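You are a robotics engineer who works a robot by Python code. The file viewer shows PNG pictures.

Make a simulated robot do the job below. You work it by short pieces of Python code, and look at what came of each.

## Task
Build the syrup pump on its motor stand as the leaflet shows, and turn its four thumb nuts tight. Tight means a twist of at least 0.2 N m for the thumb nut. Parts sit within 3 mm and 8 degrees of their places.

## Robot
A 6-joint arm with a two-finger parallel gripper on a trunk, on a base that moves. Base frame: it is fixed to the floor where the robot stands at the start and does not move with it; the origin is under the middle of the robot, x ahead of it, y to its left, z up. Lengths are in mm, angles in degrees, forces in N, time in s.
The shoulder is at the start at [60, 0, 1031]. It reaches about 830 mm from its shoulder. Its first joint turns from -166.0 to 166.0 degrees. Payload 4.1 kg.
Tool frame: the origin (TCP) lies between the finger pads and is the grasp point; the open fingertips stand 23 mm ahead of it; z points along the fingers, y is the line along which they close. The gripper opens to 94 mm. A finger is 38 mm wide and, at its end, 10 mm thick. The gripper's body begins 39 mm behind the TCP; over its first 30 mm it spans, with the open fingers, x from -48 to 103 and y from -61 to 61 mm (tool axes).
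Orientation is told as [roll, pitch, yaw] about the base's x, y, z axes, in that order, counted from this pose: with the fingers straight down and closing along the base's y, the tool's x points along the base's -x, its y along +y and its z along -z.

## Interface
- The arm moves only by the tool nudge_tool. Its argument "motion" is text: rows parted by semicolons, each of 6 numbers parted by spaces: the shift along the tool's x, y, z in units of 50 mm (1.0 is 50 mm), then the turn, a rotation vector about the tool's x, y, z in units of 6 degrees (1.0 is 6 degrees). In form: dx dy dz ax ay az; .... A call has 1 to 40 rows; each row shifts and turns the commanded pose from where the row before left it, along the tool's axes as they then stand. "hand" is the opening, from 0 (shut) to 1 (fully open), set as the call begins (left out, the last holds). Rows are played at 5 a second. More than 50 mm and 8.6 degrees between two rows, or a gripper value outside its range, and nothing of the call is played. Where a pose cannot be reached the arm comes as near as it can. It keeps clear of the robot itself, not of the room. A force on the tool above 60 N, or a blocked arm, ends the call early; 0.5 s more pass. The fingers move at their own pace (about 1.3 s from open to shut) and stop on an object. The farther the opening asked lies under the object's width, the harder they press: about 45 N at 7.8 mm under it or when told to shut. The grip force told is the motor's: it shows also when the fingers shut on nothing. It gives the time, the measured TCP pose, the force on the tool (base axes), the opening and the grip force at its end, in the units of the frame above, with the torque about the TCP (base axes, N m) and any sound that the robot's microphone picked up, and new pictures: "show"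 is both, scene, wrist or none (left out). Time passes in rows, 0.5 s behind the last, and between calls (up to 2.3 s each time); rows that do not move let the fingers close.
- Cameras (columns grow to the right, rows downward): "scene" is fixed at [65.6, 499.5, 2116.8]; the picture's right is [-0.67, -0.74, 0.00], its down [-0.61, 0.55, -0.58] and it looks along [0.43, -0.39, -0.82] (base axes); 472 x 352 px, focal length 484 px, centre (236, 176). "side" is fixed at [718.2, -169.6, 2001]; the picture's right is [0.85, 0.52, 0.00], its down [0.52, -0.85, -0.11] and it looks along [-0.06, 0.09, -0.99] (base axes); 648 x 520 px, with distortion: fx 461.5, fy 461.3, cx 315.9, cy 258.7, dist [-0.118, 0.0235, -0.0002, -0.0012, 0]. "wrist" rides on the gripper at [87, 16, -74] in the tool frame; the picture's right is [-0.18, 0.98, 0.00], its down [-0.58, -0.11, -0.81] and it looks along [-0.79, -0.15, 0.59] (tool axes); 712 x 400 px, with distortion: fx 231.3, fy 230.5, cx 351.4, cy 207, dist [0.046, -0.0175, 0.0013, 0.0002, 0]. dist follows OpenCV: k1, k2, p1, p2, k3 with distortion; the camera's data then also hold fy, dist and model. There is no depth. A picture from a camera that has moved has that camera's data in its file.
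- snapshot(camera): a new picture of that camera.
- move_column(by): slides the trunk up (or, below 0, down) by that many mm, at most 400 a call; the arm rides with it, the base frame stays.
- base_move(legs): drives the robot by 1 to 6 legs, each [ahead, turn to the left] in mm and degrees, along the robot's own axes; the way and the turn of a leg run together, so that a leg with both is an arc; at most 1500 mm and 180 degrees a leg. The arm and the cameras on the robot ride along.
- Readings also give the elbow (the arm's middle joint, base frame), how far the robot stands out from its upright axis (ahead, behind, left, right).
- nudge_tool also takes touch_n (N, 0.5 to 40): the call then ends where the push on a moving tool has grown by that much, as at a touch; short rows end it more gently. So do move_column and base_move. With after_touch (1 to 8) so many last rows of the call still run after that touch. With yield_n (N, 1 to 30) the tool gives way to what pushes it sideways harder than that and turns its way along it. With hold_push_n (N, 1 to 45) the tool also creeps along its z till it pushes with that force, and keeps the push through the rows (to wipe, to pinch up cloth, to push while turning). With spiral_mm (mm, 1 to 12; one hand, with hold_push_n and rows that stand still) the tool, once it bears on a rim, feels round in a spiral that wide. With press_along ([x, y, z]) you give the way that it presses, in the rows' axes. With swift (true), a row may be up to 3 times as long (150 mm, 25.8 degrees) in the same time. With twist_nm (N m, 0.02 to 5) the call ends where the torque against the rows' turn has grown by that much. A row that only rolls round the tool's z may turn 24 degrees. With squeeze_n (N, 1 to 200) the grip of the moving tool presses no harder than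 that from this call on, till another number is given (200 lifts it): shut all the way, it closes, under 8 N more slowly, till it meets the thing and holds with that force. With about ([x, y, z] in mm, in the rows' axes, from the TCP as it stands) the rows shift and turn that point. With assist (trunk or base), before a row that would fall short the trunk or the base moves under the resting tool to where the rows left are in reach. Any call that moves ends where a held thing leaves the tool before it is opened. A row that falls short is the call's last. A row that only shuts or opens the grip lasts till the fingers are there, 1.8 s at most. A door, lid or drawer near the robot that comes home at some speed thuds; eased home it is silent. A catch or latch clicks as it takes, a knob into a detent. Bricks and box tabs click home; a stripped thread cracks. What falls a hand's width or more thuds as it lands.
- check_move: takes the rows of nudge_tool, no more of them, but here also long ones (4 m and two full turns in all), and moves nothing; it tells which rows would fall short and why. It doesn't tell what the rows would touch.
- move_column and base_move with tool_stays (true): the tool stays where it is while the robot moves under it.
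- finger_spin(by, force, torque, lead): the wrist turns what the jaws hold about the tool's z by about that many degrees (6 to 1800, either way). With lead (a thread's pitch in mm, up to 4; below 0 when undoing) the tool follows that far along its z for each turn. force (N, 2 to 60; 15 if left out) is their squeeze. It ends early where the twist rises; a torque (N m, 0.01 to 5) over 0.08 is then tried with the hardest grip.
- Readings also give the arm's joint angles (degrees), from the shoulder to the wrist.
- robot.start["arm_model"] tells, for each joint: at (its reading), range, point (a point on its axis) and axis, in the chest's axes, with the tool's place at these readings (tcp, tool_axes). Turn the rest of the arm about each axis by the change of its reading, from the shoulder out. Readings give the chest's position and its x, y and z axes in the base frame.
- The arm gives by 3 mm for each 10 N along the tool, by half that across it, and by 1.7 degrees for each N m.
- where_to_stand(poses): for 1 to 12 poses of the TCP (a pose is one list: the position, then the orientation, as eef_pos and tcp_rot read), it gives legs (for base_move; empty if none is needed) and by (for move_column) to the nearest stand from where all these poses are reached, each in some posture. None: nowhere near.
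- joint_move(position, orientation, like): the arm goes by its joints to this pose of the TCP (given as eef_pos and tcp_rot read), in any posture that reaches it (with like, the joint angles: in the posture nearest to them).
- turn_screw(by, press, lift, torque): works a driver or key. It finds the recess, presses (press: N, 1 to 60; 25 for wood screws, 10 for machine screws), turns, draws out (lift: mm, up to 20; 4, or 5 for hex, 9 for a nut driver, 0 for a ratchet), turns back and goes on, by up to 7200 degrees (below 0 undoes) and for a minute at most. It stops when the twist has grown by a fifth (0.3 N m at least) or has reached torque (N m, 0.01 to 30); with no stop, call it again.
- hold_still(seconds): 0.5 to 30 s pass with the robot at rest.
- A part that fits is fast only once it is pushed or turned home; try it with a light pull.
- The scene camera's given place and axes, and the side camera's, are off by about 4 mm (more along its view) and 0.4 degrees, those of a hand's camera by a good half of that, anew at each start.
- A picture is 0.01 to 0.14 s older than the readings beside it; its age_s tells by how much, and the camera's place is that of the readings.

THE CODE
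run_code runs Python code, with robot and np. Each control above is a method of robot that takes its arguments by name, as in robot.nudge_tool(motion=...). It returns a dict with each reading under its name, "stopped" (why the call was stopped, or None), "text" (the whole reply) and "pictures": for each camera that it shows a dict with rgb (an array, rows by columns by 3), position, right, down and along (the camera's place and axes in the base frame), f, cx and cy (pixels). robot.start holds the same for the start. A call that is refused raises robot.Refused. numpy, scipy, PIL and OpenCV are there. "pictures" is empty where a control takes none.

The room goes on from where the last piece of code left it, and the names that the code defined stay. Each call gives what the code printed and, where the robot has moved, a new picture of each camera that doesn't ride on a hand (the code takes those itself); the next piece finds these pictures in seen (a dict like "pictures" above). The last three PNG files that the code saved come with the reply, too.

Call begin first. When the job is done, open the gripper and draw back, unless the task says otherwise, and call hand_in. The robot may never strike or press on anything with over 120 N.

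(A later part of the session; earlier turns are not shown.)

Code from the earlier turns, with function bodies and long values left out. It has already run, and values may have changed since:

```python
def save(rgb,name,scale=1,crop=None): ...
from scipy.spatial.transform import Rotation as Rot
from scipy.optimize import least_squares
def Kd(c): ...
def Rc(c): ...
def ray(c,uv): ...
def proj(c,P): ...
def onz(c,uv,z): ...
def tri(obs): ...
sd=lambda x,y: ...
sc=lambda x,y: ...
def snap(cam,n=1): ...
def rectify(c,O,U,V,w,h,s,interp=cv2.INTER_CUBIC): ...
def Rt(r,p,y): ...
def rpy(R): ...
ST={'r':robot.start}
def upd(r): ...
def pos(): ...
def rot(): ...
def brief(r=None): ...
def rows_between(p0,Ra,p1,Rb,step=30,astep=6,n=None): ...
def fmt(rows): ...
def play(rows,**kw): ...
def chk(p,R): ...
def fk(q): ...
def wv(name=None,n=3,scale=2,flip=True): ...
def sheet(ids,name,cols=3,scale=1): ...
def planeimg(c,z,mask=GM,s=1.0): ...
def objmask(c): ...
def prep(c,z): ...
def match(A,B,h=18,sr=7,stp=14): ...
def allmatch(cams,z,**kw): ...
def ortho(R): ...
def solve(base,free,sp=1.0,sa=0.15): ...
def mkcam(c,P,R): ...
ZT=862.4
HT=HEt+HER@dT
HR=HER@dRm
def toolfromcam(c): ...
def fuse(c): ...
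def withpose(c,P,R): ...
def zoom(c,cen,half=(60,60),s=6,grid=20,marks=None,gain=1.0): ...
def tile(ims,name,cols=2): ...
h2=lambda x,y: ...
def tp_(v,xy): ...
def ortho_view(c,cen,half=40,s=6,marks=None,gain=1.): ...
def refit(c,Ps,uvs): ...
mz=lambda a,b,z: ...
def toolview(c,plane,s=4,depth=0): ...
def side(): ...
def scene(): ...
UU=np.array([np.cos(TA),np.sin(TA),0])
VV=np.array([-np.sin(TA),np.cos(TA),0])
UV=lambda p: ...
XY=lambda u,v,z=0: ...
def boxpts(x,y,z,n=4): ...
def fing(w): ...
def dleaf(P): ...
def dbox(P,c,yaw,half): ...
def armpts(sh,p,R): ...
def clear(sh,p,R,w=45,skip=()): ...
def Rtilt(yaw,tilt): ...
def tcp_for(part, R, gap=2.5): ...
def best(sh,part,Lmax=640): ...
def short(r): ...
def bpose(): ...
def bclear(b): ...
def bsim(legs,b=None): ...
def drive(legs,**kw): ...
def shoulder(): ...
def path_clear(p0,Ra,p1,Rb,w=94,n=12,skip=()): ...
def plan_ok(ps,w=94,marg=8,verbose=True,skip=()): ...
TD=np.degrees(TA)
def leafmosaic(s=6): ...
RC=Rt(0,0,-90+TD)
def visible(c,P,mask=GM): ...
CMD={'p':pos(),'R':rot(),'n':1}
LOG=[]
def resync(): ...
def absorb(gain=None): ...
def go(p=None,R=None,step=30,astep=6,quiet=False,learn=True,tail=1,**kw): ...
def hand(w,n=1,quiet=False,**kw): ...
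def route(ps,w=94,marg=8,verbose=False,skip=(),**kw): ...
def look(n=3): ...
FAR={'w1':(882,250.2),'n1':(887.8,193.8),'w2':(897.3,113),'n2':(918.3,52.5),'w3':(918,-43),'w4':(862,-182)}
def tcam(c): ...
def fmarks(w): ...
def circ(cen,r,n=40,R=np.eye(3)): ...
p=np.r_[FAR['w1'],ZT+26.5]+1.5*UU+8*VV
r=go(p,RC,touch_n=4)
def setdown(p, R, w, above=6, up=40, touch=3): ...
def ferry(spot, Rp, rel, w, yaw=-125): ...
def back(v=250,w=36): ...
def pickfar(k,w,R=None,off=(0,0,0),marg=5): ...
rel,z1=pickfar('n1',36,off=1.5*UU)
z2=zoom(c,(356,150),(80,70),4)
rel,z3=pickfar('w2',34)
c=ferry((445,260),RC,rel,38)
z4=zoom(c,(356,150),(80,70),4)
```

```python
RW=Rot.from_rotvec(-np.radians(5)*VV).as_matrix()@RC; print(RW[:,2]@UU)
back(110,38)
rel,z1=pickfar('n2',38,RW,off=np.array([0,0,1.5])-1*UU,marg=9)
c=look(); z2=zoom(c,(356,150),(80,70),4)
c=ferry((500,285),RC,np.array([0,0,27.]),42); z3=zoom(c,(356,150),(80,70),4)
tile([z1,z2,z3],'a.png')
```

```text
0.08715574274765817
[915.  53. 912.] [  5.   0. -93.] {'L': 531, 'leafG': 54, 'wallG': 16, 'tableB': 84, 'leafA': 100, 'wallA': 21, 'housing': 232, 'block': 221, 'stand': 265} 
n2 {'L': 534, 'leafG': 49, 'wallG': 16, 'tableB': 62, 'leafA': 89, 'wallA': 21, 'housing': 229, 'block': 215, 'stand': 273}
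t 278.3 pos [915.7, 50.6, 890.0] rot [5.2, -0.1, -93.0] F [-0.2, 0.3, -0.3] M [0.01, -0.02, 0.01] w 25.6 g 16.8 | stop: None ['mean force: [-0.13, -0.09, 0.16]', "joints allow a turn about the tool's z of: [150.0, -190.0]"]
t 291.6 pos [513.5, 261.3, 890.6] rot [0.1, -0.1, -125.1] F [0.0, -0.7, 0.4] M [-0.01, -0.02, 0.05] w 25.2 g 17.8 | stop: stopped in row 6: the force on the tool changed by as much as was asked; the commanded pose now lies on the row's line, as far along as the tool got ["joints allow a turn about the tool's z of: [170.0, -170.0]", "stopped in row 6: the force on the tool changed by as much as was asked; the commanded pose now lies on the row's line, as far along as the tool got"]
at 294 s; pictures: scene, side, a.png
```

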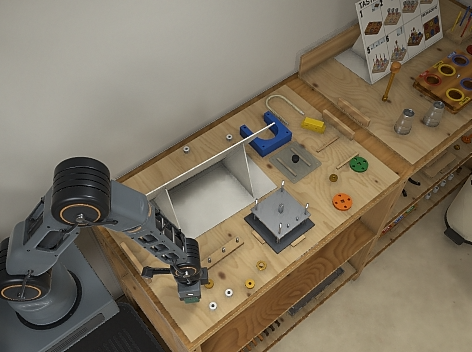

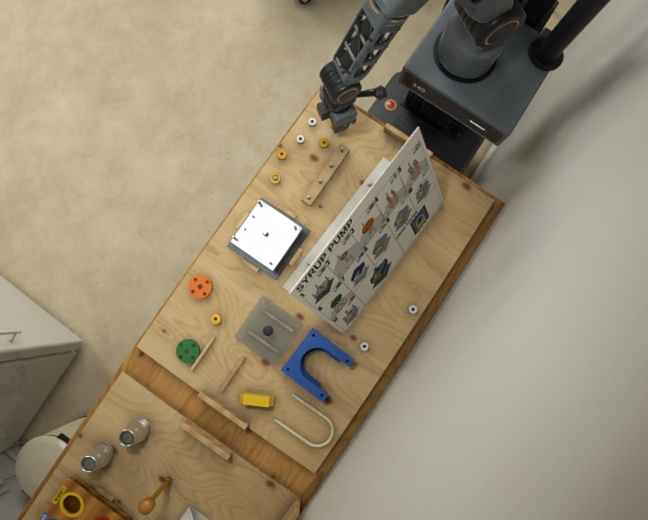

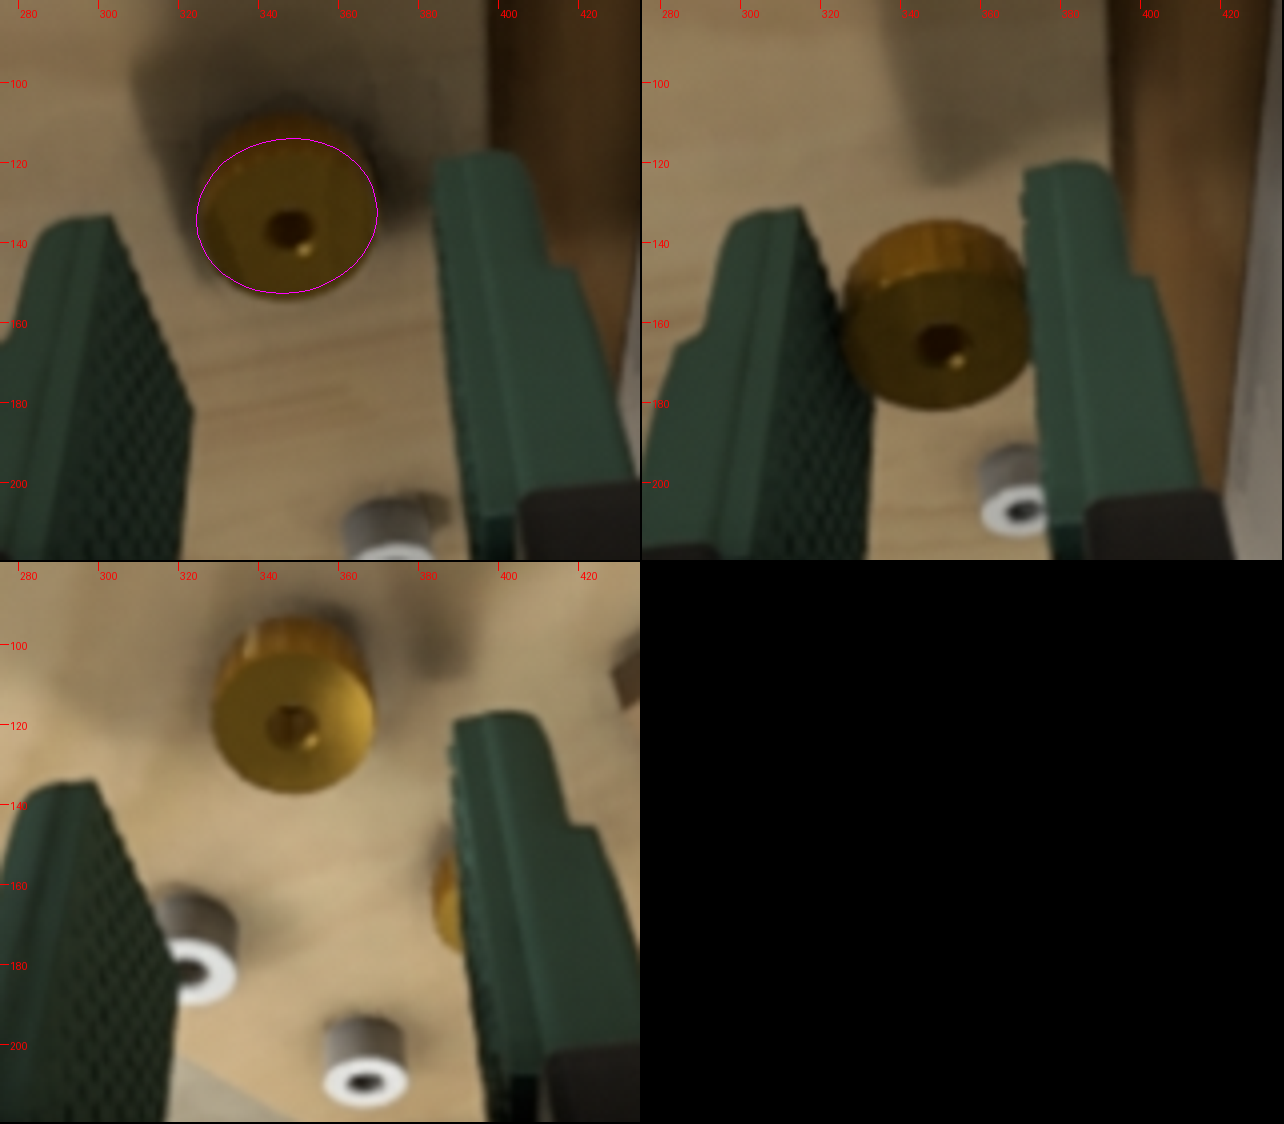

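```python
back(60,34)
rel,z1=pickfar('w3',34,RW,off=np.array([0,0,1.2])-1*UU,marg=9)
c=look(); z2=zoom(c,(356,150),(80,70),4)
c=ferry((445,315),RC,np.array([0,0,27.5]),38); z3=zoom(c,(356,150),(80,70),4)
tile([z1,z2,z3],'a.png')
out=[]
for sz in (1156,1120,1080):
  sh=shoulder();sh[2]=sz
  for yaw in range(70,116,4):
    for tilt in range(24,56,3):
        R=Rtilt(yaw,tilt);p=tcp_for(FAR['w4'],R)
        o=clear(sh,p,R,32)
        if o['L']>645: continue
        out.append((min(v for k,v in o.items() if k!='L'),sz,yaw,tilt,p.round(1),{k:int(v) for k,v in o.items()}))
out.sort(key=lambda t:-t[0]+0.3*t[3])
for o in out[:12]: print(o)
```

```text
[915. -43. 912.] [  5.   0. -93.] {'L': 620, 'leafG': 65, 'wallG': 11, 'tableB': 83, 'leafA': 71, 'wallA': 17, 'housing': 141, 'block': 241, 'stand': 258} 
w3 {'L': 622, 'leafG': 61, 'wallG': 11, 'tableB': 61, 'leafA': 62, 'wallA': 17, 'housing': 136, 'block': 233, 'stand': 270}
t 308.6 pos [915.1, -43.8, 891.1] rot [5.1, 0.1, -92.9] F [-0.5, -0.6, 0.3] M [0.0, -0.05, 0.0] w 19.1 g 17.7 | stop: None ['mean force: [-0.06, -0.05, 0.16]', "joints allow a turn about the tool's z of: [150.0, -190.0]"]
t 322.7 pos [461.2, 292.4, 889.3] rot [0.0, 0.2, -125.1] F [0.6, -0.2, 1.1] M [0.03, 0.02, -0.01] w 19.1 g 17.6 | stop: stopped in row 8: the force on the tool changed by as much as was asked; the commanded pose now lies on the row's line, as far along as the tool got ["joints allow a turn about the tool's z of: [180.0, -160.0]", "stopped in row 8: the force on the tool changed by as much as was asked; the commanded pose now lies on the row's line, as far along as the tool got"]
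(np.float64(22.05817999328704), 1156, 78, 45, array([ 864.2, -171.8,  894.6]), {'L': 635, 'leafG': 24, 'wallG': 38, 'tableB': 25, 'leafA': 34, 'wallA': 26, 'housing': 22, 'block': 204, 'stand': 237})
(np.float64(22.05817999328704), 1120, 78, 45, array([ 864.2, -171.8,  894.6]), {'L': 628, 'leafG': 24, 'wallG': 38, 'tableB': 25, 'leafA': 31, 'wallA': 26, 'housing': 22, 'block': 189, 'stand': 237})
(np.float64(22.05817999328704), 1080, 78, 45, array([ 864.2, -171.8,  894.6]), {'L': 623, 'leafG': 24, 'wallG': 38, 'tableB': 25, 'leafA': 24, 'wallA': 26, 'housing': 22, 'block': 167, 'stand': 237})
(np.float64(20.559368172940424), 1156, 78, 42, array([ 863.8, -173.5,  894.7]), {'L': 641, 'leafG': 24, 'wallG': 39, 'tableB': 28, 'leafA': 27, 'wallA': 27, 'housing': 20, 'block': 196, 'stand': 237})
(np.float64(20.559368172940424), 1120, 78, 42, array([ 863.8, -173.5,  894.7]), {'L': 634, 'leafG': 24, 'wallG': 39, 'tableB': 28, 'leafA': 25, 'wallA': 27, 'housing': 20, 'block': 183, 'stand': 237})
(np.float64(20.845844310123226), 1156, 82, 45, array([ 863.5, -171.7,  894.6]), {'L': 631, 'leafG': 23, 'wallG': 45, 'tableB': 25, 'leafA': 34, 'wallA': 35, 'housing': 20, 'block': 210, 'stand': 235})
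(np.float64(20.845844310123226), 1120, 82, 45, array([ 863.5, -171.7,  894.6]), {'L': 624, 'leafG': 23, 'wallG': 45, 'tableB': 25, 'leafA': 30, 'wallA': 35, 'housing': 20, 'block': 194, 'stand': 235})
(np.float64(20.845844310123226), 1080, 82, 45, array([ 863.5, -171.7,  894.6]), {'L': 619, 'leafG': 23, 'wallG': 45, 'tableB': 25, 'leafA': 23, 'wallA': 35, 'housing': 20, 'block': 170, 'stand': 235})
(np.float64(21.691752829927395), 1156, 78, 48, array([ 864.5, -170.1,  894.4]), {'L': 630, 'leafG': 24, 'wallG': 37, 'tableB': 21, 'leafA': 39, 'wallA': 25, 'housing': 23, 'block': 209, 'stand': 238})
(np.float64(21.691752829927395), 1156, 82, 48, array([ 863.7, -170. ,  894.4]), {'L': 625, 'leafG': 22, 'wallG': 44, 'tableB': 21, 'leafA': 39, 'wallA': 35, 'housing': 22, 'block': 214, 'stand': 236})
(np.float64(21.691752829927395), 1120, 78, 48, array([ 864.5, -170.1,  894.4]), {'L': 622, 'leafG': 24, 'wallG': 37, 'tableB': 21, 'leafA': 35, 'wallA': 25, 'housing': 23, 'block': 193, 'stand': 238})
(np.float64(21.691752829927395), 1120, 82, 48, array([ 863.7, -170. ,  894.4]), {'L': 618, 'leafG': 22, 'wallG': 44, 'tableB': 21, 'leafA': 35, 'wallA': 35, 'housing': 22, 'block': 197, 'stand': 236})
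at 325 s; pictures: scene, side, a.png
```

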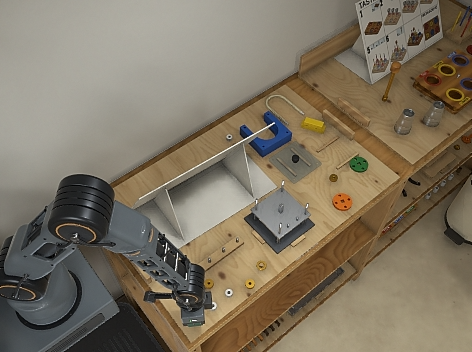

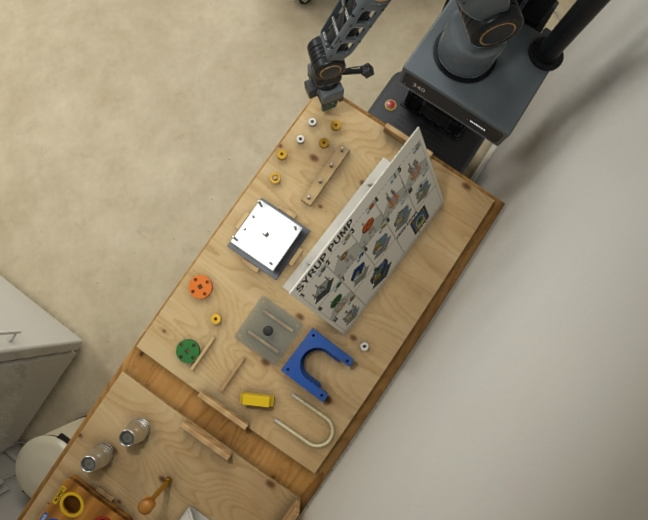

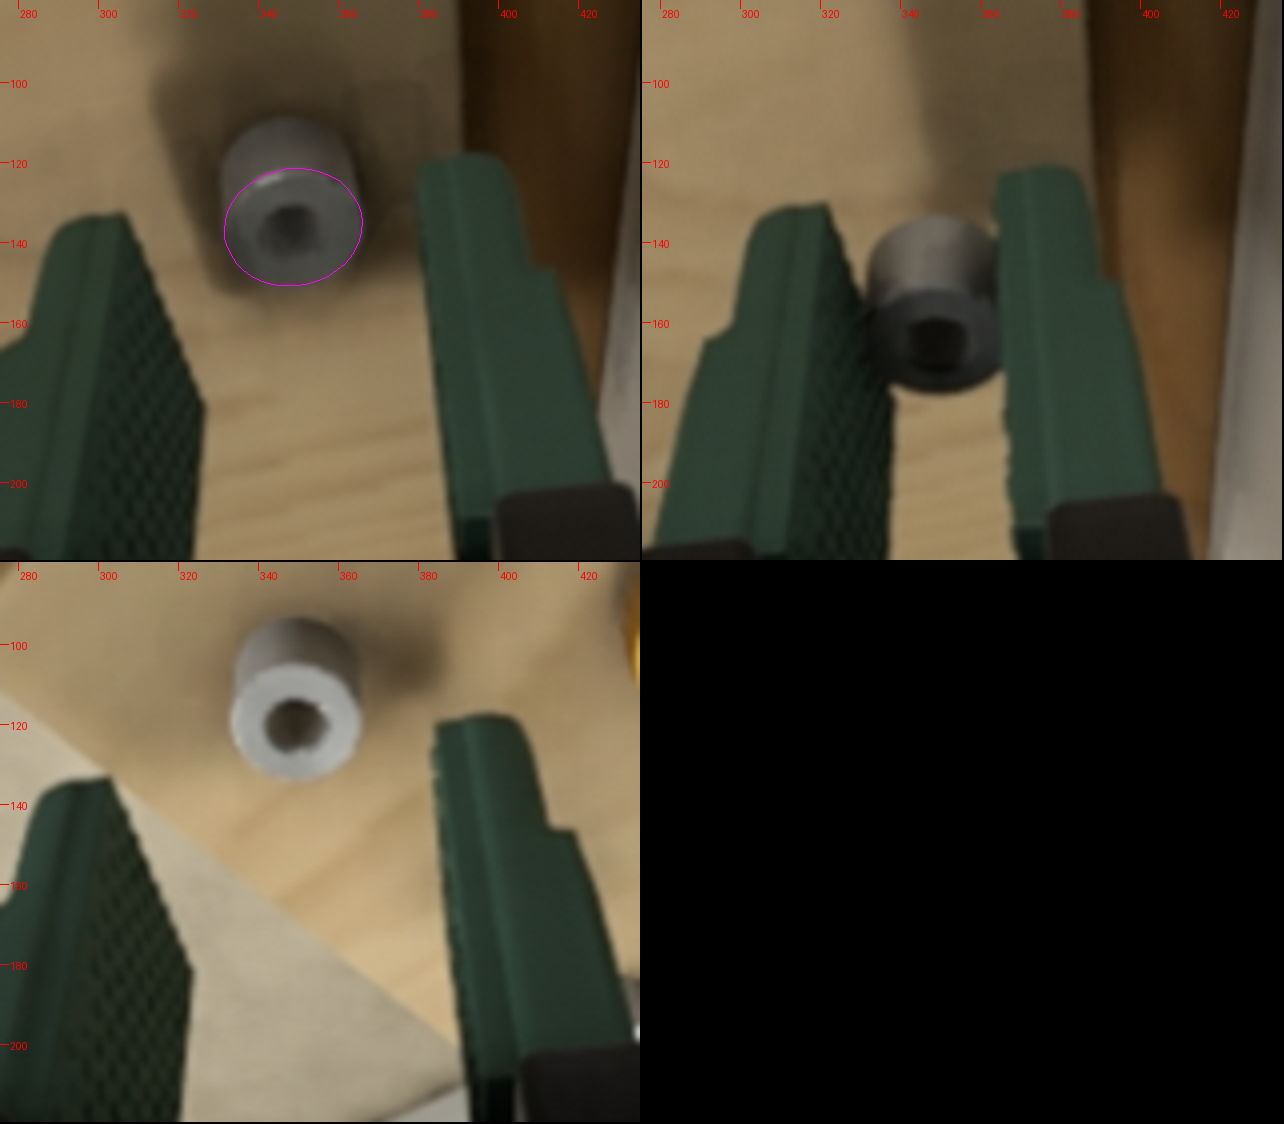

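```python
def ik(p,R,q0):
    r=ST['r'];C=np.array(r['chest axes']).T;o=np.array(r['chest position']);idx=[0,1,3,4,5,6]
    def full(x): q=np.zeros(7);q[idx]=x;return q
    def f(x):
        P,Q,_=fk(full(x));return np.r_[C@P+o-p,200*Rot.from_matrix((C@Q).T@R).as_rotvec()]
    s=least_squares(f,np.array(q0)[idx]);return full(s.x)
def ikpath(ps,n=8):
    p,R,q=CMD['p'],CMD['R'],np.array(ST['r']['joint angles'])
    for p1,R1 in ps:
        rv=Rot.from_matrix(R.T@R1).as_rotvec();qs=[]
        for t in np.linspace(0,1,n+1)[1:]:
            q=ik(p+(p1-p)*t,R@Rot.from_rotvec(rv*t).as_matrix(),q);qs.append(q)
        qs=np.array(qs);print(q.round(),'j5 min',np.abs(qs[:,5]).min().round(),'j6 range',qs[:,6].min().round(),qs[:,6].max().round());p,R=np.array(p1),R1
route([(np.r_[CMD['p'][:2],1200],Rt(0,0,-120)),(XY(680,180,1230),Rt(0,0,-90)),(XY(800,150,1240),Rt(0,0,-30)),(XY(850,120,1220),Rt(0,0,60))],w=38)
R4=Rtilt(82,45);p4=tcp_for(FAR['w4'],R4,3)
ps=[(XY(885,60,1050),Rtilt(82,10)),(XY(885,-20,960),Rtilt(82,40)),(p4-45*R4[:,2],R4),(p4,R4)]
ikpath(ps); print(plan_ok(ps,32))
```

```text
[ -23.   39.    0.   83.   -6.   49. -147.] j5 min 49.0 j6 range -147.0 -134.0
[-24.  53.   0.  83. -68.  20. -90.] j5 min 20.0 j6 range -145.0 -90.0
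[-21.  68.   0.  61. -65.  20. -97.] j5 min 20.0 j6 range -97.0 -90.0
[ -19.   80.    0.   43.  -51.   23. -114.] j5 min 20.0 j6 range -114.0 -99.0
[ 887.   16. 1050.] [-0. 10. 82.] {'L': 540, 'leafG': 104, 'wallG': 35, 'tableB': 217, 'leafA': 156, 'wallA': 30, 'housing': 251, 'block': 275, 'stand': 273} 
[883. -64. 960.] [ 0. 40. 82.] {'L': 534, 'leafG': 60, 'wallG': 31, 'tableB': 95, 'leafA': 104, 'wallA': 22, 'housing': 140, 'block': 272, 'stand': 251} 
[ 868. -140.  927.] [ 0. 45. 82.] {'L': 596, 'leafG': 38, 'wallG': 32, 'tableB': 57, 'leafA': 78, 'wallA': 23, 'housing': 57, 'block': 247, 'stand': 238} 
[ 864. -171.  895.] [ 0. 45. 82.] {'L': 630, 'leafG': 23, 'wallG': 42, 'tableB': 25, 'leafA': 35, 'wallA': 33, 'housing': 21, 'block': 210, 'stand': 236} 
True
at 336 s; pictures: scene, side
```

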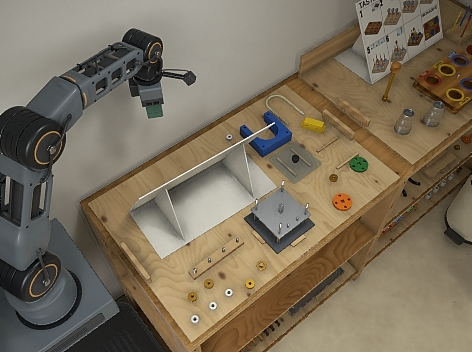

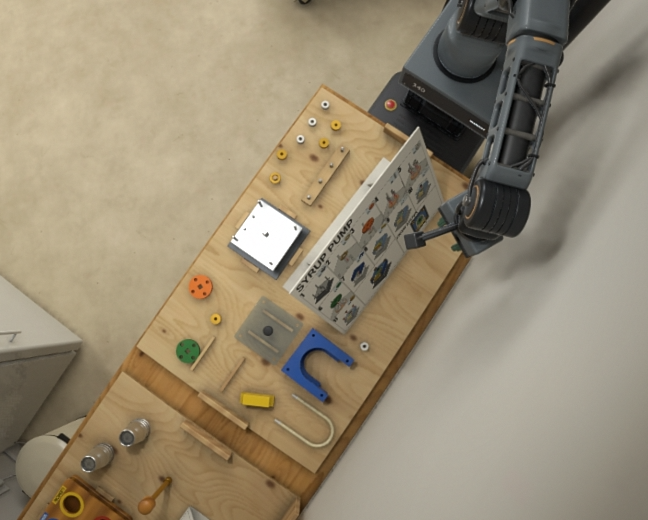

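```python
hand(34,quiet=True)
route(ps[:3],w=34,step=15,astep=3)
c=look(); foot=np.r_[FAR['w4'],ZT]
save(zoom(c,(356,110),(200,110),3,marks=[proj(c,circ(foot+[0,0,13],10))]),'a.png'); print(ST['r']['joint angles'])
save(ortho_view(c,foot+[0,0,13],25,8),'b.png')
```

```text
[-20.7, 68.2, 0.0, 61.2, -65.4, 20.2, -96.8]
at 345 s; pictures: scene, side, a.png, b.png
```

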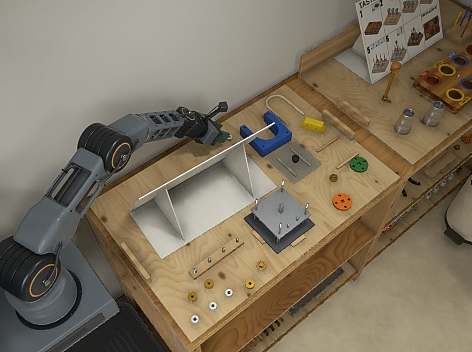

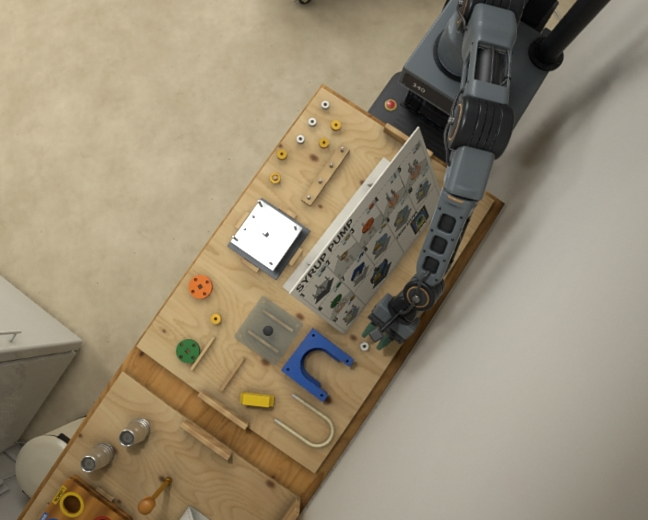

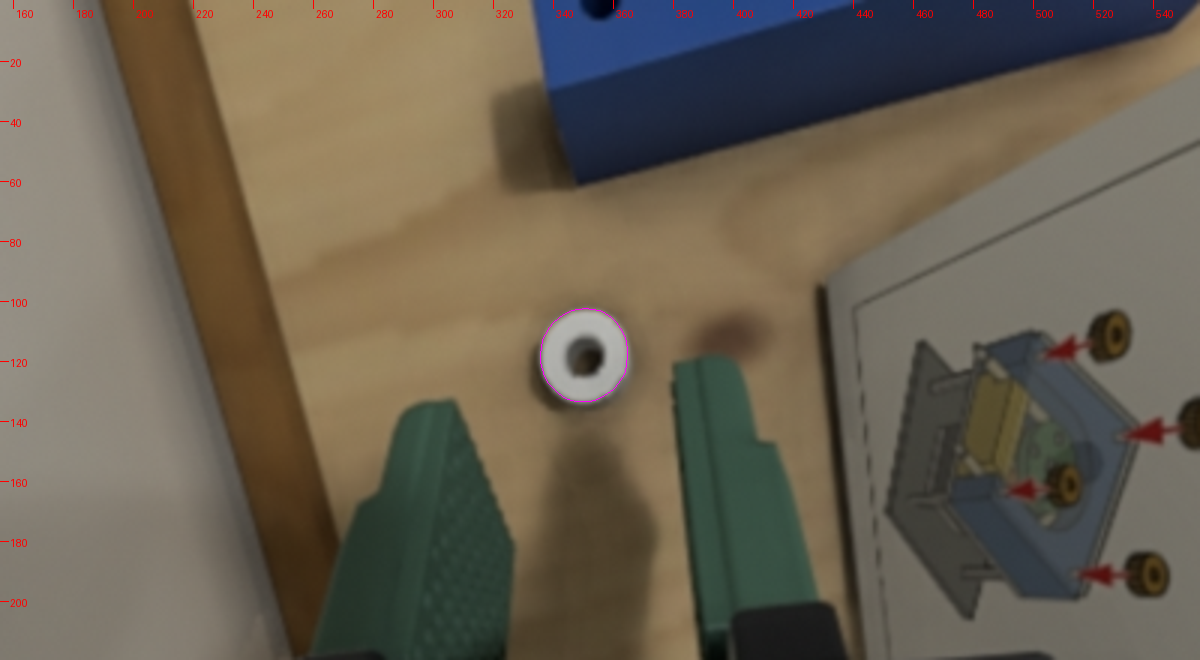

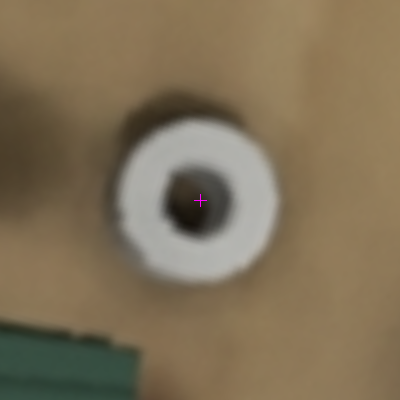

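```python
rel4=np.array([0,0,2.5])-R4@np.array([-19,0,23.]); p4=foot+rel4
print(p4,{a:int(b) for a,b in clear(shoulder(),p4,R4,34).items()})
route([(p4-15*R4[:,2],R4)],w=34,step=10)
r=go(p4,R4,touch_n=4); assert not r['stopped']
r=hand(0,n=3,squeeze_n=20); assert abs(r['gripper_width']-20)<3
go(p4-25*R4[:,2],R4)
c=look(); z1=zoom(c,(356,150),(80,70),4)
FAR['w4b']=XY(885,20)[:2]
pd=np.r_[FAR['w4b'],ZT]+rel4
ikpath([(pd+[0,0,25],R4)])
route([(pd+[0,0,25],R4)],w=22,step=15,verbose=True)
setdown(pd,R4,36,up=30)
c=look(); tile([z1,zoom(c,(356,150),(80,70),4)],'a.png')
```

```text
[ 862.39 -179.2   894.6 ] {'L': 637, 'leafG': 22, 'wallG': 45, 'tableB': 25, 'leafA': 27, 'wallA': 36, 'housing': 13, 'block': 201, 'stand': 235}
t 347.2 pos [862.7, -177.9, 895.6] rot [0.1, 45.0, 81.9] F [-0.3, 0.5, 0.7] M [0.0, -0.01, 0.02] w 33.9 g 0.1 | stop: None ["joints allow a turn about the tool's z of: [290.0, -50.0]"]
t 349.0 pos [862.8, -178.0, 895.7] rot [0.1, 45.0, 82.3] F [0.5, -0.1, -0.5] M [0.03, 0.01, 0.01] w 19.0 g 17.4 | stop: None ['mean force: [0.17, -0.16, 0.03]', "joints allow a turn about the tool's z of: [290.0, -50.0]"]
t 349.9 pos [865.3, -161.9, 913.0] rot [0.1, 45.0, 82.1] F [-0.4, 1.0, -0.4] M [0.02, 0.02, -0.02] w 19.0 g 17.0 | stop: None ["joints allow a turn about the tool's z of: [280.0, -60.0]"]
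[ -27.   54.    0.   94. -109.   24.  -45.] j5 min 19.0 j6 range -98.0 -45.0
[885. -21. 920.] [ 0. 45. 82.] {'L': 608, 'leafG': 34, 'wallG': 30, 'tableB': 43, 'leafA': 62, 'wallA': 21, 'housing': 42, 'block': 231, 'stand': 238} 
t 355.1 pos [883.9, -22.8, 894.9] rot [0.1, 45.0, 82.1] F [-0.3, 1.0, 0.6] M [0.0, 0.0, -0.01] w 19.0 g 17.4 | stop: stopped in row 6: the force on the tool changed by as much as was asked; the commanded pose now lies on the row's line, as far along as the tool got ["joints allow a turn about the tool's z of: [210.0, -130.0]", "stopped in row 6: the force on the tool changed by as much as was asked; the commanded pose now lies on the row's line, as far along as the tool got"]
at 357 s; pictures: scene, side, a.png
```

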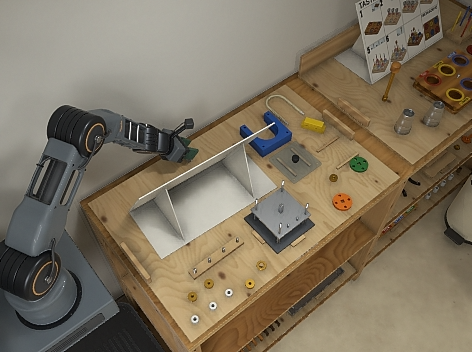

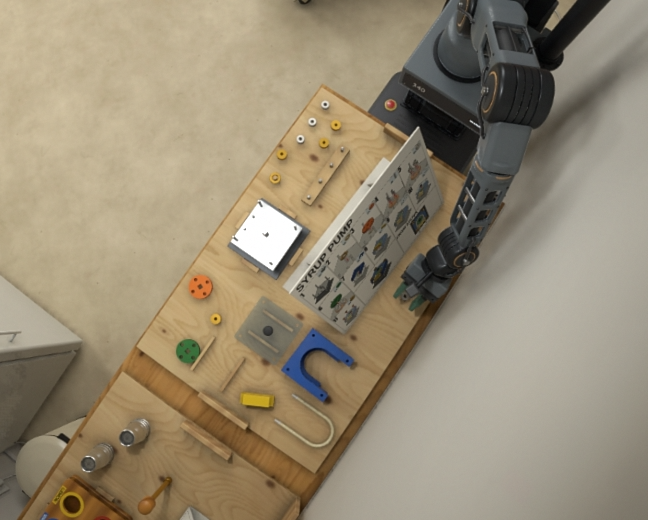

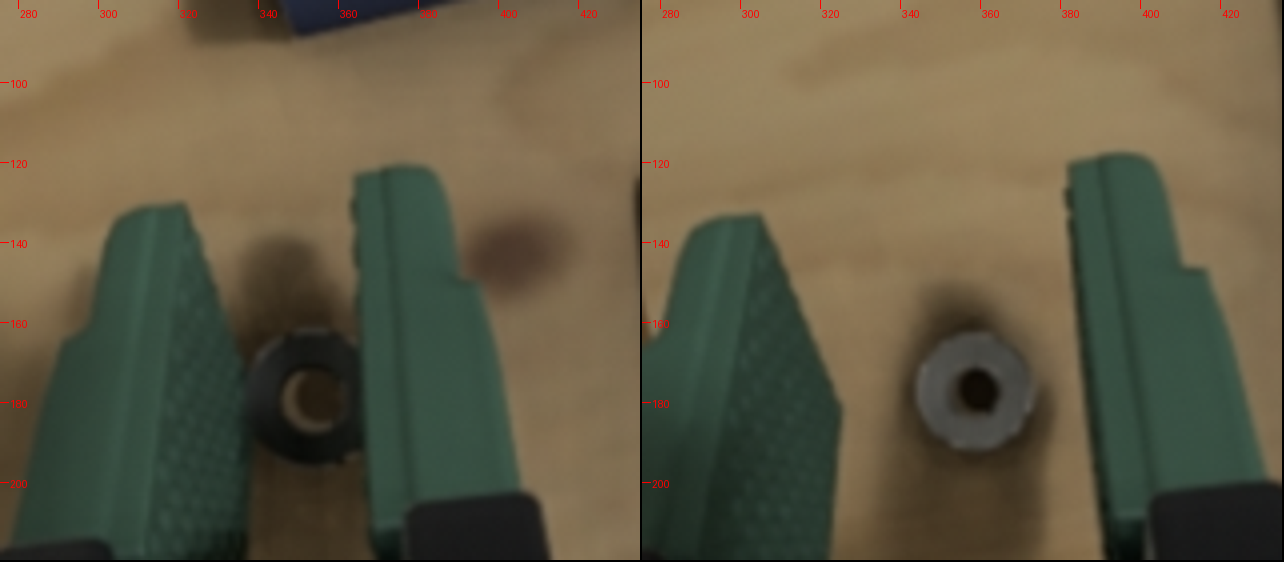

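```python
FAR['w4b']=onz(c,(358.5,177),ZT+13)[:2]; print(FAR['w4b'])
R5=Rt(0,0,84); foot=np.r_[FAR['w4b'],ZT]
ikpath([(foot+[0,0,100],Rtilt(82,22)),(foot+[0,0,60],R5)])
route([(foot+[0,0,100],Rtilt(82,22)),(foot+[0,0,60],R5)],w=36,step=15,astep=3,verbose=True)
rel,z1=pickfar('w4b',36,R5)
route([(XY(870,60,1060),R5),(XY(850,120,1220),Rt(0,0,60)),(XY(800,150,1240),Rt(0,0,-30)),(XY(680,180,1230),Rt(0,0,-90))],w=22)
Rd=Rt(0,0,-115);pd=XY(560,320,ZT+26)
route([(XY(540,240,1200),Rd),(XY(520,260,1000),Rd),(pd+[0,0,40],Rd)],w=22,verbose=True)
setdown(pd,Rd,38)
c=look(); tile([z1,zoom(c,(356,150),(80,70),4)],'a.png')
```

```text
[884.54 -25.52]
[ -23.   50.    0.   82.  -21.   30. -134.] j5 min 19.0 j6 range -134.0 -57.0
[ -20.   64.    0.   60.    0.   56. -156.] j5 min 33.0 j6 range -156.0 -139.0
[885. -26. 962.] [ 0. 22. 82.] {'L': 538, 'leafG': 41, 'wallG': 30, 'tableB': 60, 'leafA': 85, 'wallA': 21, 'housing': 173, 'block': 242, 'stand': 249} 
[885. -26. 922.] [ 0.  0. 84.] {'L': 598, 'leafG': 41, 'wallG': 34, 'tableB': 99, 'leafA': 91, 'wallA': 27, 'housing': 120, 'block': 256, 'stand': 247} 
[885. -26. 910.] [ 0.  0. 84.] {'L': 600, 'leafG': 35, 'wallG': 37, 'tableB': 87, 'leafA': 86, 'wallA': 33, 'housing': 113, 'block': 253, 'stand': 246} 
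w4b {'L': 602, 'leafG': 27, 'wallG': 37, 'tableB': 65, 'leafA': 76, 'wallA': 33, 'housing': 101, 'block': 247, 'stand': 247}
t 366.6 pos [884.2, -25.4, 887.8] rot [-0.2, 0.0, 84.0] F [-0.2, -0.5, 0.6] M [0.0, 0.02, -0.01] w 19.1 g 16.6 | stop: None ['mean force: [-0.04, 0.07, 0.12]', "joints allow a turn about the tool's z of: [320.0, -10.0]"]
[ 551.  213. 1200.] [   0.    0. -115.] {'L': 463, 'leafG': 70, 'wallG': 254, 'tableB': 376, 'leafA': 170, 'wallA': 231, 'housing': 455, 'block': 275, 'stand': 279} 
[ 532.  234. 1000.] [   0.    0. -115.] {'L': 415, 'leafG': 98, 'wallG': 361, 'tableB': 176, 'leafA': 115, 'wallA': 241, 'housing': 451, 'block': 118, 'stand': 204} 
[575. 292. 928.] [   0.    0. -115.] {'L': 347, 'leafG': 108, 'wallG': 339, 'tableB': 105, 'leafA': 76, 'wallA': 241, 'housing': 452, 'block': 19, 'stand': 207} 
t 384.6 pos [574.9, 292.1, 888.4] rot [0.0, 0.0, -115.3] F [-0.3, -0.2, 0.9] M [0.02, 0.04, -0.04] w 19.1 g 16.5 | stop: stopped in row 7: the force on the tool changed by as much as was asked; the commanded pose now lies on the row's line, as far along as the tool got ["joints allow a turn about the tool's z of: [180.0, -170.0]", "stopped in row 7: the force on the tool changed by as much as was asked; the commanded pose now lies on the row's line, as far along as the tool got"]
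at 387 s; pictures: scene, side, a.png
```

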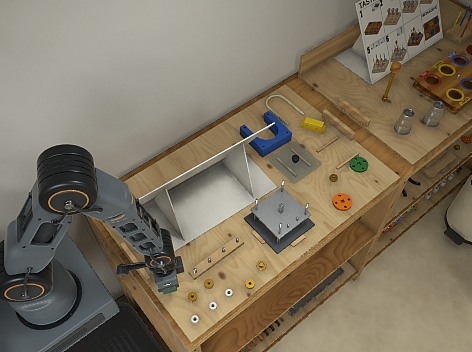

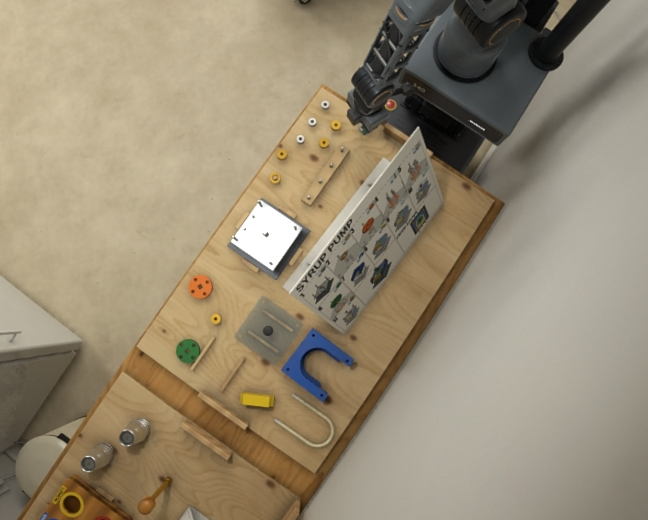

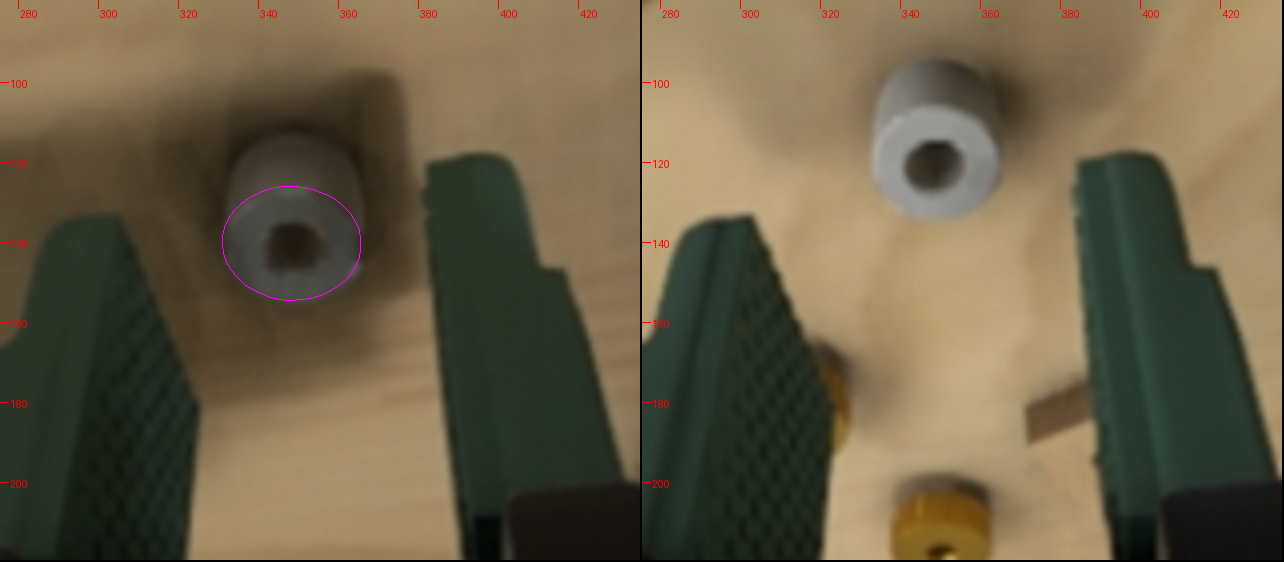

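```python
route([(XY(540,290,1050),Rd),(XY(540,270,1300),Rd),(XY(675,395,1330),Rt(0,0,-92.5))],w=38)
print(ST['r']['stands out'])
b=bsim([(-300,5),(-450,11)])
drive([(-300,5)]); b=bsim([(-450,11)]); drive([(-450,11)])
b=bpose(); bsim([(0,-112-b[2]),(190,0),(330,-22),(330,0),(280,42),(460,0)])
```

```text
[289.0, 262.0, 272.0, 268.0]
(-300, 5) -> [660.69 935.73 -84.65] clear table/wall/cart [ 18.47  11.58 364.24]
(-450, 11) -> [ 576.11 1377.01  -73.65] clear table/wall/cart [298.7   12.7   86.35]
t 395.4 pos [714.8, 664.9, 1330.5] rot [0.1, 0.2, -87.4] F [-0.5, -0.8, 0.2] M [0.02, 0.0, 0.01] w 38.0 g 0.0 | stop: None []
base uv [662.   937.6  -84.75] [707.8, 903.5, -87.6]
(-450, 11) -> [ 578.19 1379.02  -73.75] clear table/wall/cart [300.99  11.77  87.34]
t 398.2 pos [700.5, 1112.5, 1330.8] rot [0.1, 0.1, -76.2] F [-0.3, -0.1, 0.0] M [0.02, 0.03, -0.03] w 38.0 g 0.1 | stop: None []
base uv [ 576.8  1375.8   -73.35] [644.5, 1345.4, -76.2]
(0, np.float64(-38.64999999999999)) -> [ 576.8 1375.8 -112. ] clear table/wall/cart [669.48  43.48  87.59]
(190, 0) -> [ 505.62 1199.64 -112.  ] clear table/wall/cart [493.31  45.26 171.75]
(330, -22) -> [ 327.    924.57 -134.  ] clear table/wall/cart [191.8  116.51 107.74]
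(330, 0) -> [  97.76  687.19 -134.  ] clear table/wall/cart [166.42 273.94 107.52]
(280, 42) -> [ -9.22 435.17 -92.  ] clear table/wall/cart [138.32 502.22  63.74]
(460, 0) -> [-25.27 -24.54 -92.  ] clear table/wall/cart [138.31 696.88 309.98]
at 398 s; pictures: scene, side
```

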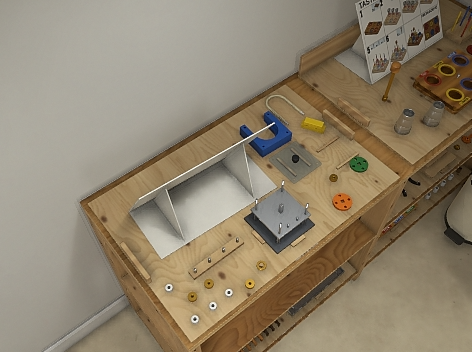

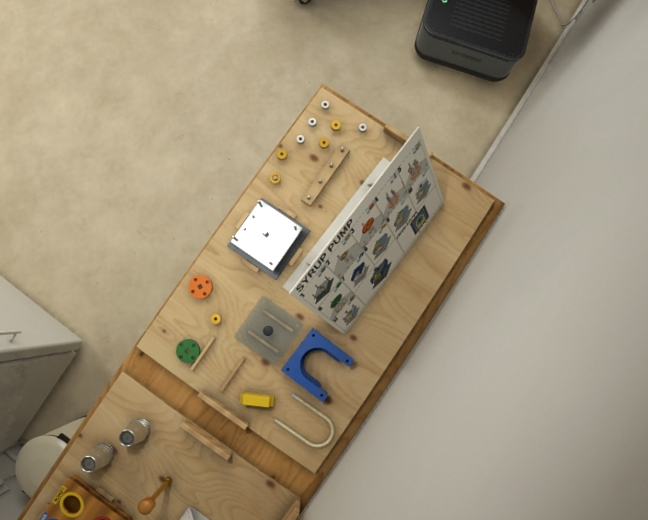

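```python
b=bpose(); drive([(0,-112-b[2]),(190,0),(330,-20)])
b=bpose(); L=[(0,-132-b[2]),(330,0),(290,41)]; bsim(L); drive(L)
b=bpose(); L=[(0,-90.5-b[2]),(b[1]+50,0)]; bsim(L+[(0,90.5)]); drive(L)
```

```text
t 403.4 pos [206.4, 730.0, 1330.3] rot [0.1, 0.2, -134.4] F [-0.5, -0.3, -0.7] M [0.0, 0.04, 0.02] w 38.0 g 0.0 | stop: None []
base uv [ 332.5   916.7  -131.55] [377.7, 899.0, -134.4]
(0, np.float64(-0.44999999999998863)) -> [ 332.5  916.7 -132. ] clear table/wall/cart [180.34 262.74 125.23]
(330, 0) -> [ 111.69  671.46 -132.  ] clear table/wall/cart [144.57 268.26 125.23]
(290, 41) -> [  7.65 407.36 -91.  ] clear table/wall/cart [120.18 488.55  84.71]
t 408.0 pos [0.2, 174.9, 1328.6] rot [0.2, 0.0, -94.8] F [-0.8, -0.6, 0.2] M [0.02, -0.02, 0.01] w 38.0 g 0.0 | stop: None []
base uv [ -2.3  416.4  -92.15] [18.4, 416.0, -95.0]
(0, np.float64(1.6500000000000057)) -> [ -2.3 416.4 -90.5] clear table/wall/cart [129.76 689.1  316.83]
(np.float64(466.4), 0) -> [ -6.37 -49.98 -90.5 ] clear table/wall/cart [129.71 696.19 332.98]
(0, 90.5) -> [ -6.37 -49.98  -0.  ] clear table/wall/cart [ 32.56 601.56 680.83]
t 411.4 pos [-23.7, -292.1, 1330.7] rot [0.1, 0.2, -93.7] F [-0.1, -0.2, -0.9] M [0.01, 0.01, 0.02] w 38.0 g 0.1 | stop: None []
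base uv [ -5.   -54.9  -91.35] [-7.7, -54.6, -94.2]
at 411 s; pictures: scene, side
```

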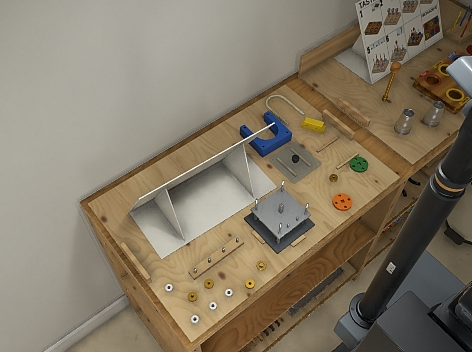

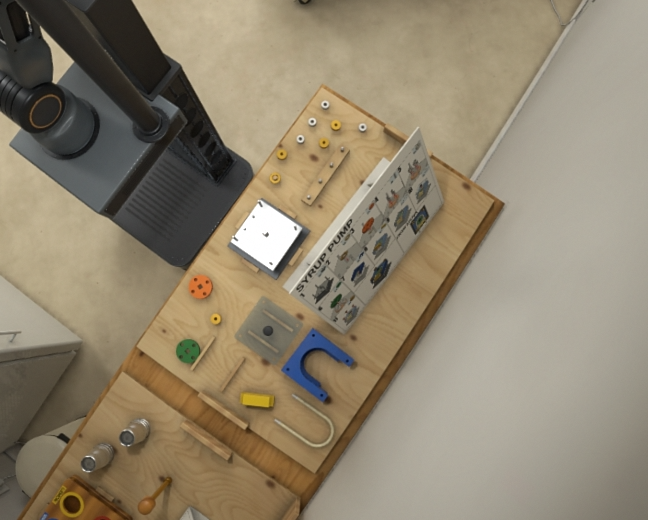

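```python
b=bpose(); drive([(0,-b[2]),(85,0)])
brief(upd(robot.move_column(by=-70))); resync()
hand(94,quiet=True)
RF=Rt(0,0,TD)
SCEN=np.array([521.6,-77.8,922.6])
go(XY(450,-52,1150),RF,quiet=True)
SIDS=[]
ps=[(XY(500,-52,1030),RF),(XY(545,-52,1025),RF),(XY(526,-52,1025),Rt(0,0,TD+45)),(XY(526,-52,1025),Rt(0,0,TD+90)),(XY(526,-52,1025),Rt(0,0,TD-45)),(XY(526,-52,1025),Rt(0,0,TD-90)),(XY(500,-30,1030),Rt(0,0,TD-20)),(XY(470,90,1020),Rt(0,0,TD-20)),(XY(470,90,950),Rt(0,0,TD)),(XY(470,110,950),Rt(0,0,TD+90)),(XY(480,180,960),Rt(0,0,TD+30)),(XY(500,260,960),Rt(0,0,TD-10))]
print(plan_ok(ps,verbose=False))
for q,R in ps:
    route([(q,R)],learn=False); SIDS.append(look()['id'])
print(SIDS)
sheet(SIDS[:6],'a.png',2);sheet(SIDS[6:],'b.png',2)
```

```text
t 416.6 pos [321.9, -69.0, 1328.9] rot [0.1, 0.1, -2.4] F [-0.1, 0.7, -0.2] M [-0.03, 0.01, -0.02] w 38.0 g 0.1 | stop: None []
base uv [ 78.4  -53.8    0.25] [75.6, -57.6, -2.6]
t 417.9 pos [320.4, -67.8, 1259.5] rot [0.1, 0.1, -2.4] F [0.3, 0.6, 0.4] M [-0.01, -0.04, 0.01] w 38.0 g 0.1 | stop: None []
True
[61, 62, 63, 64, 65, 66, 67, 68, 69, 70, 71, 72]
at 455 s; pictures: scene, side, a.png, b.png
```

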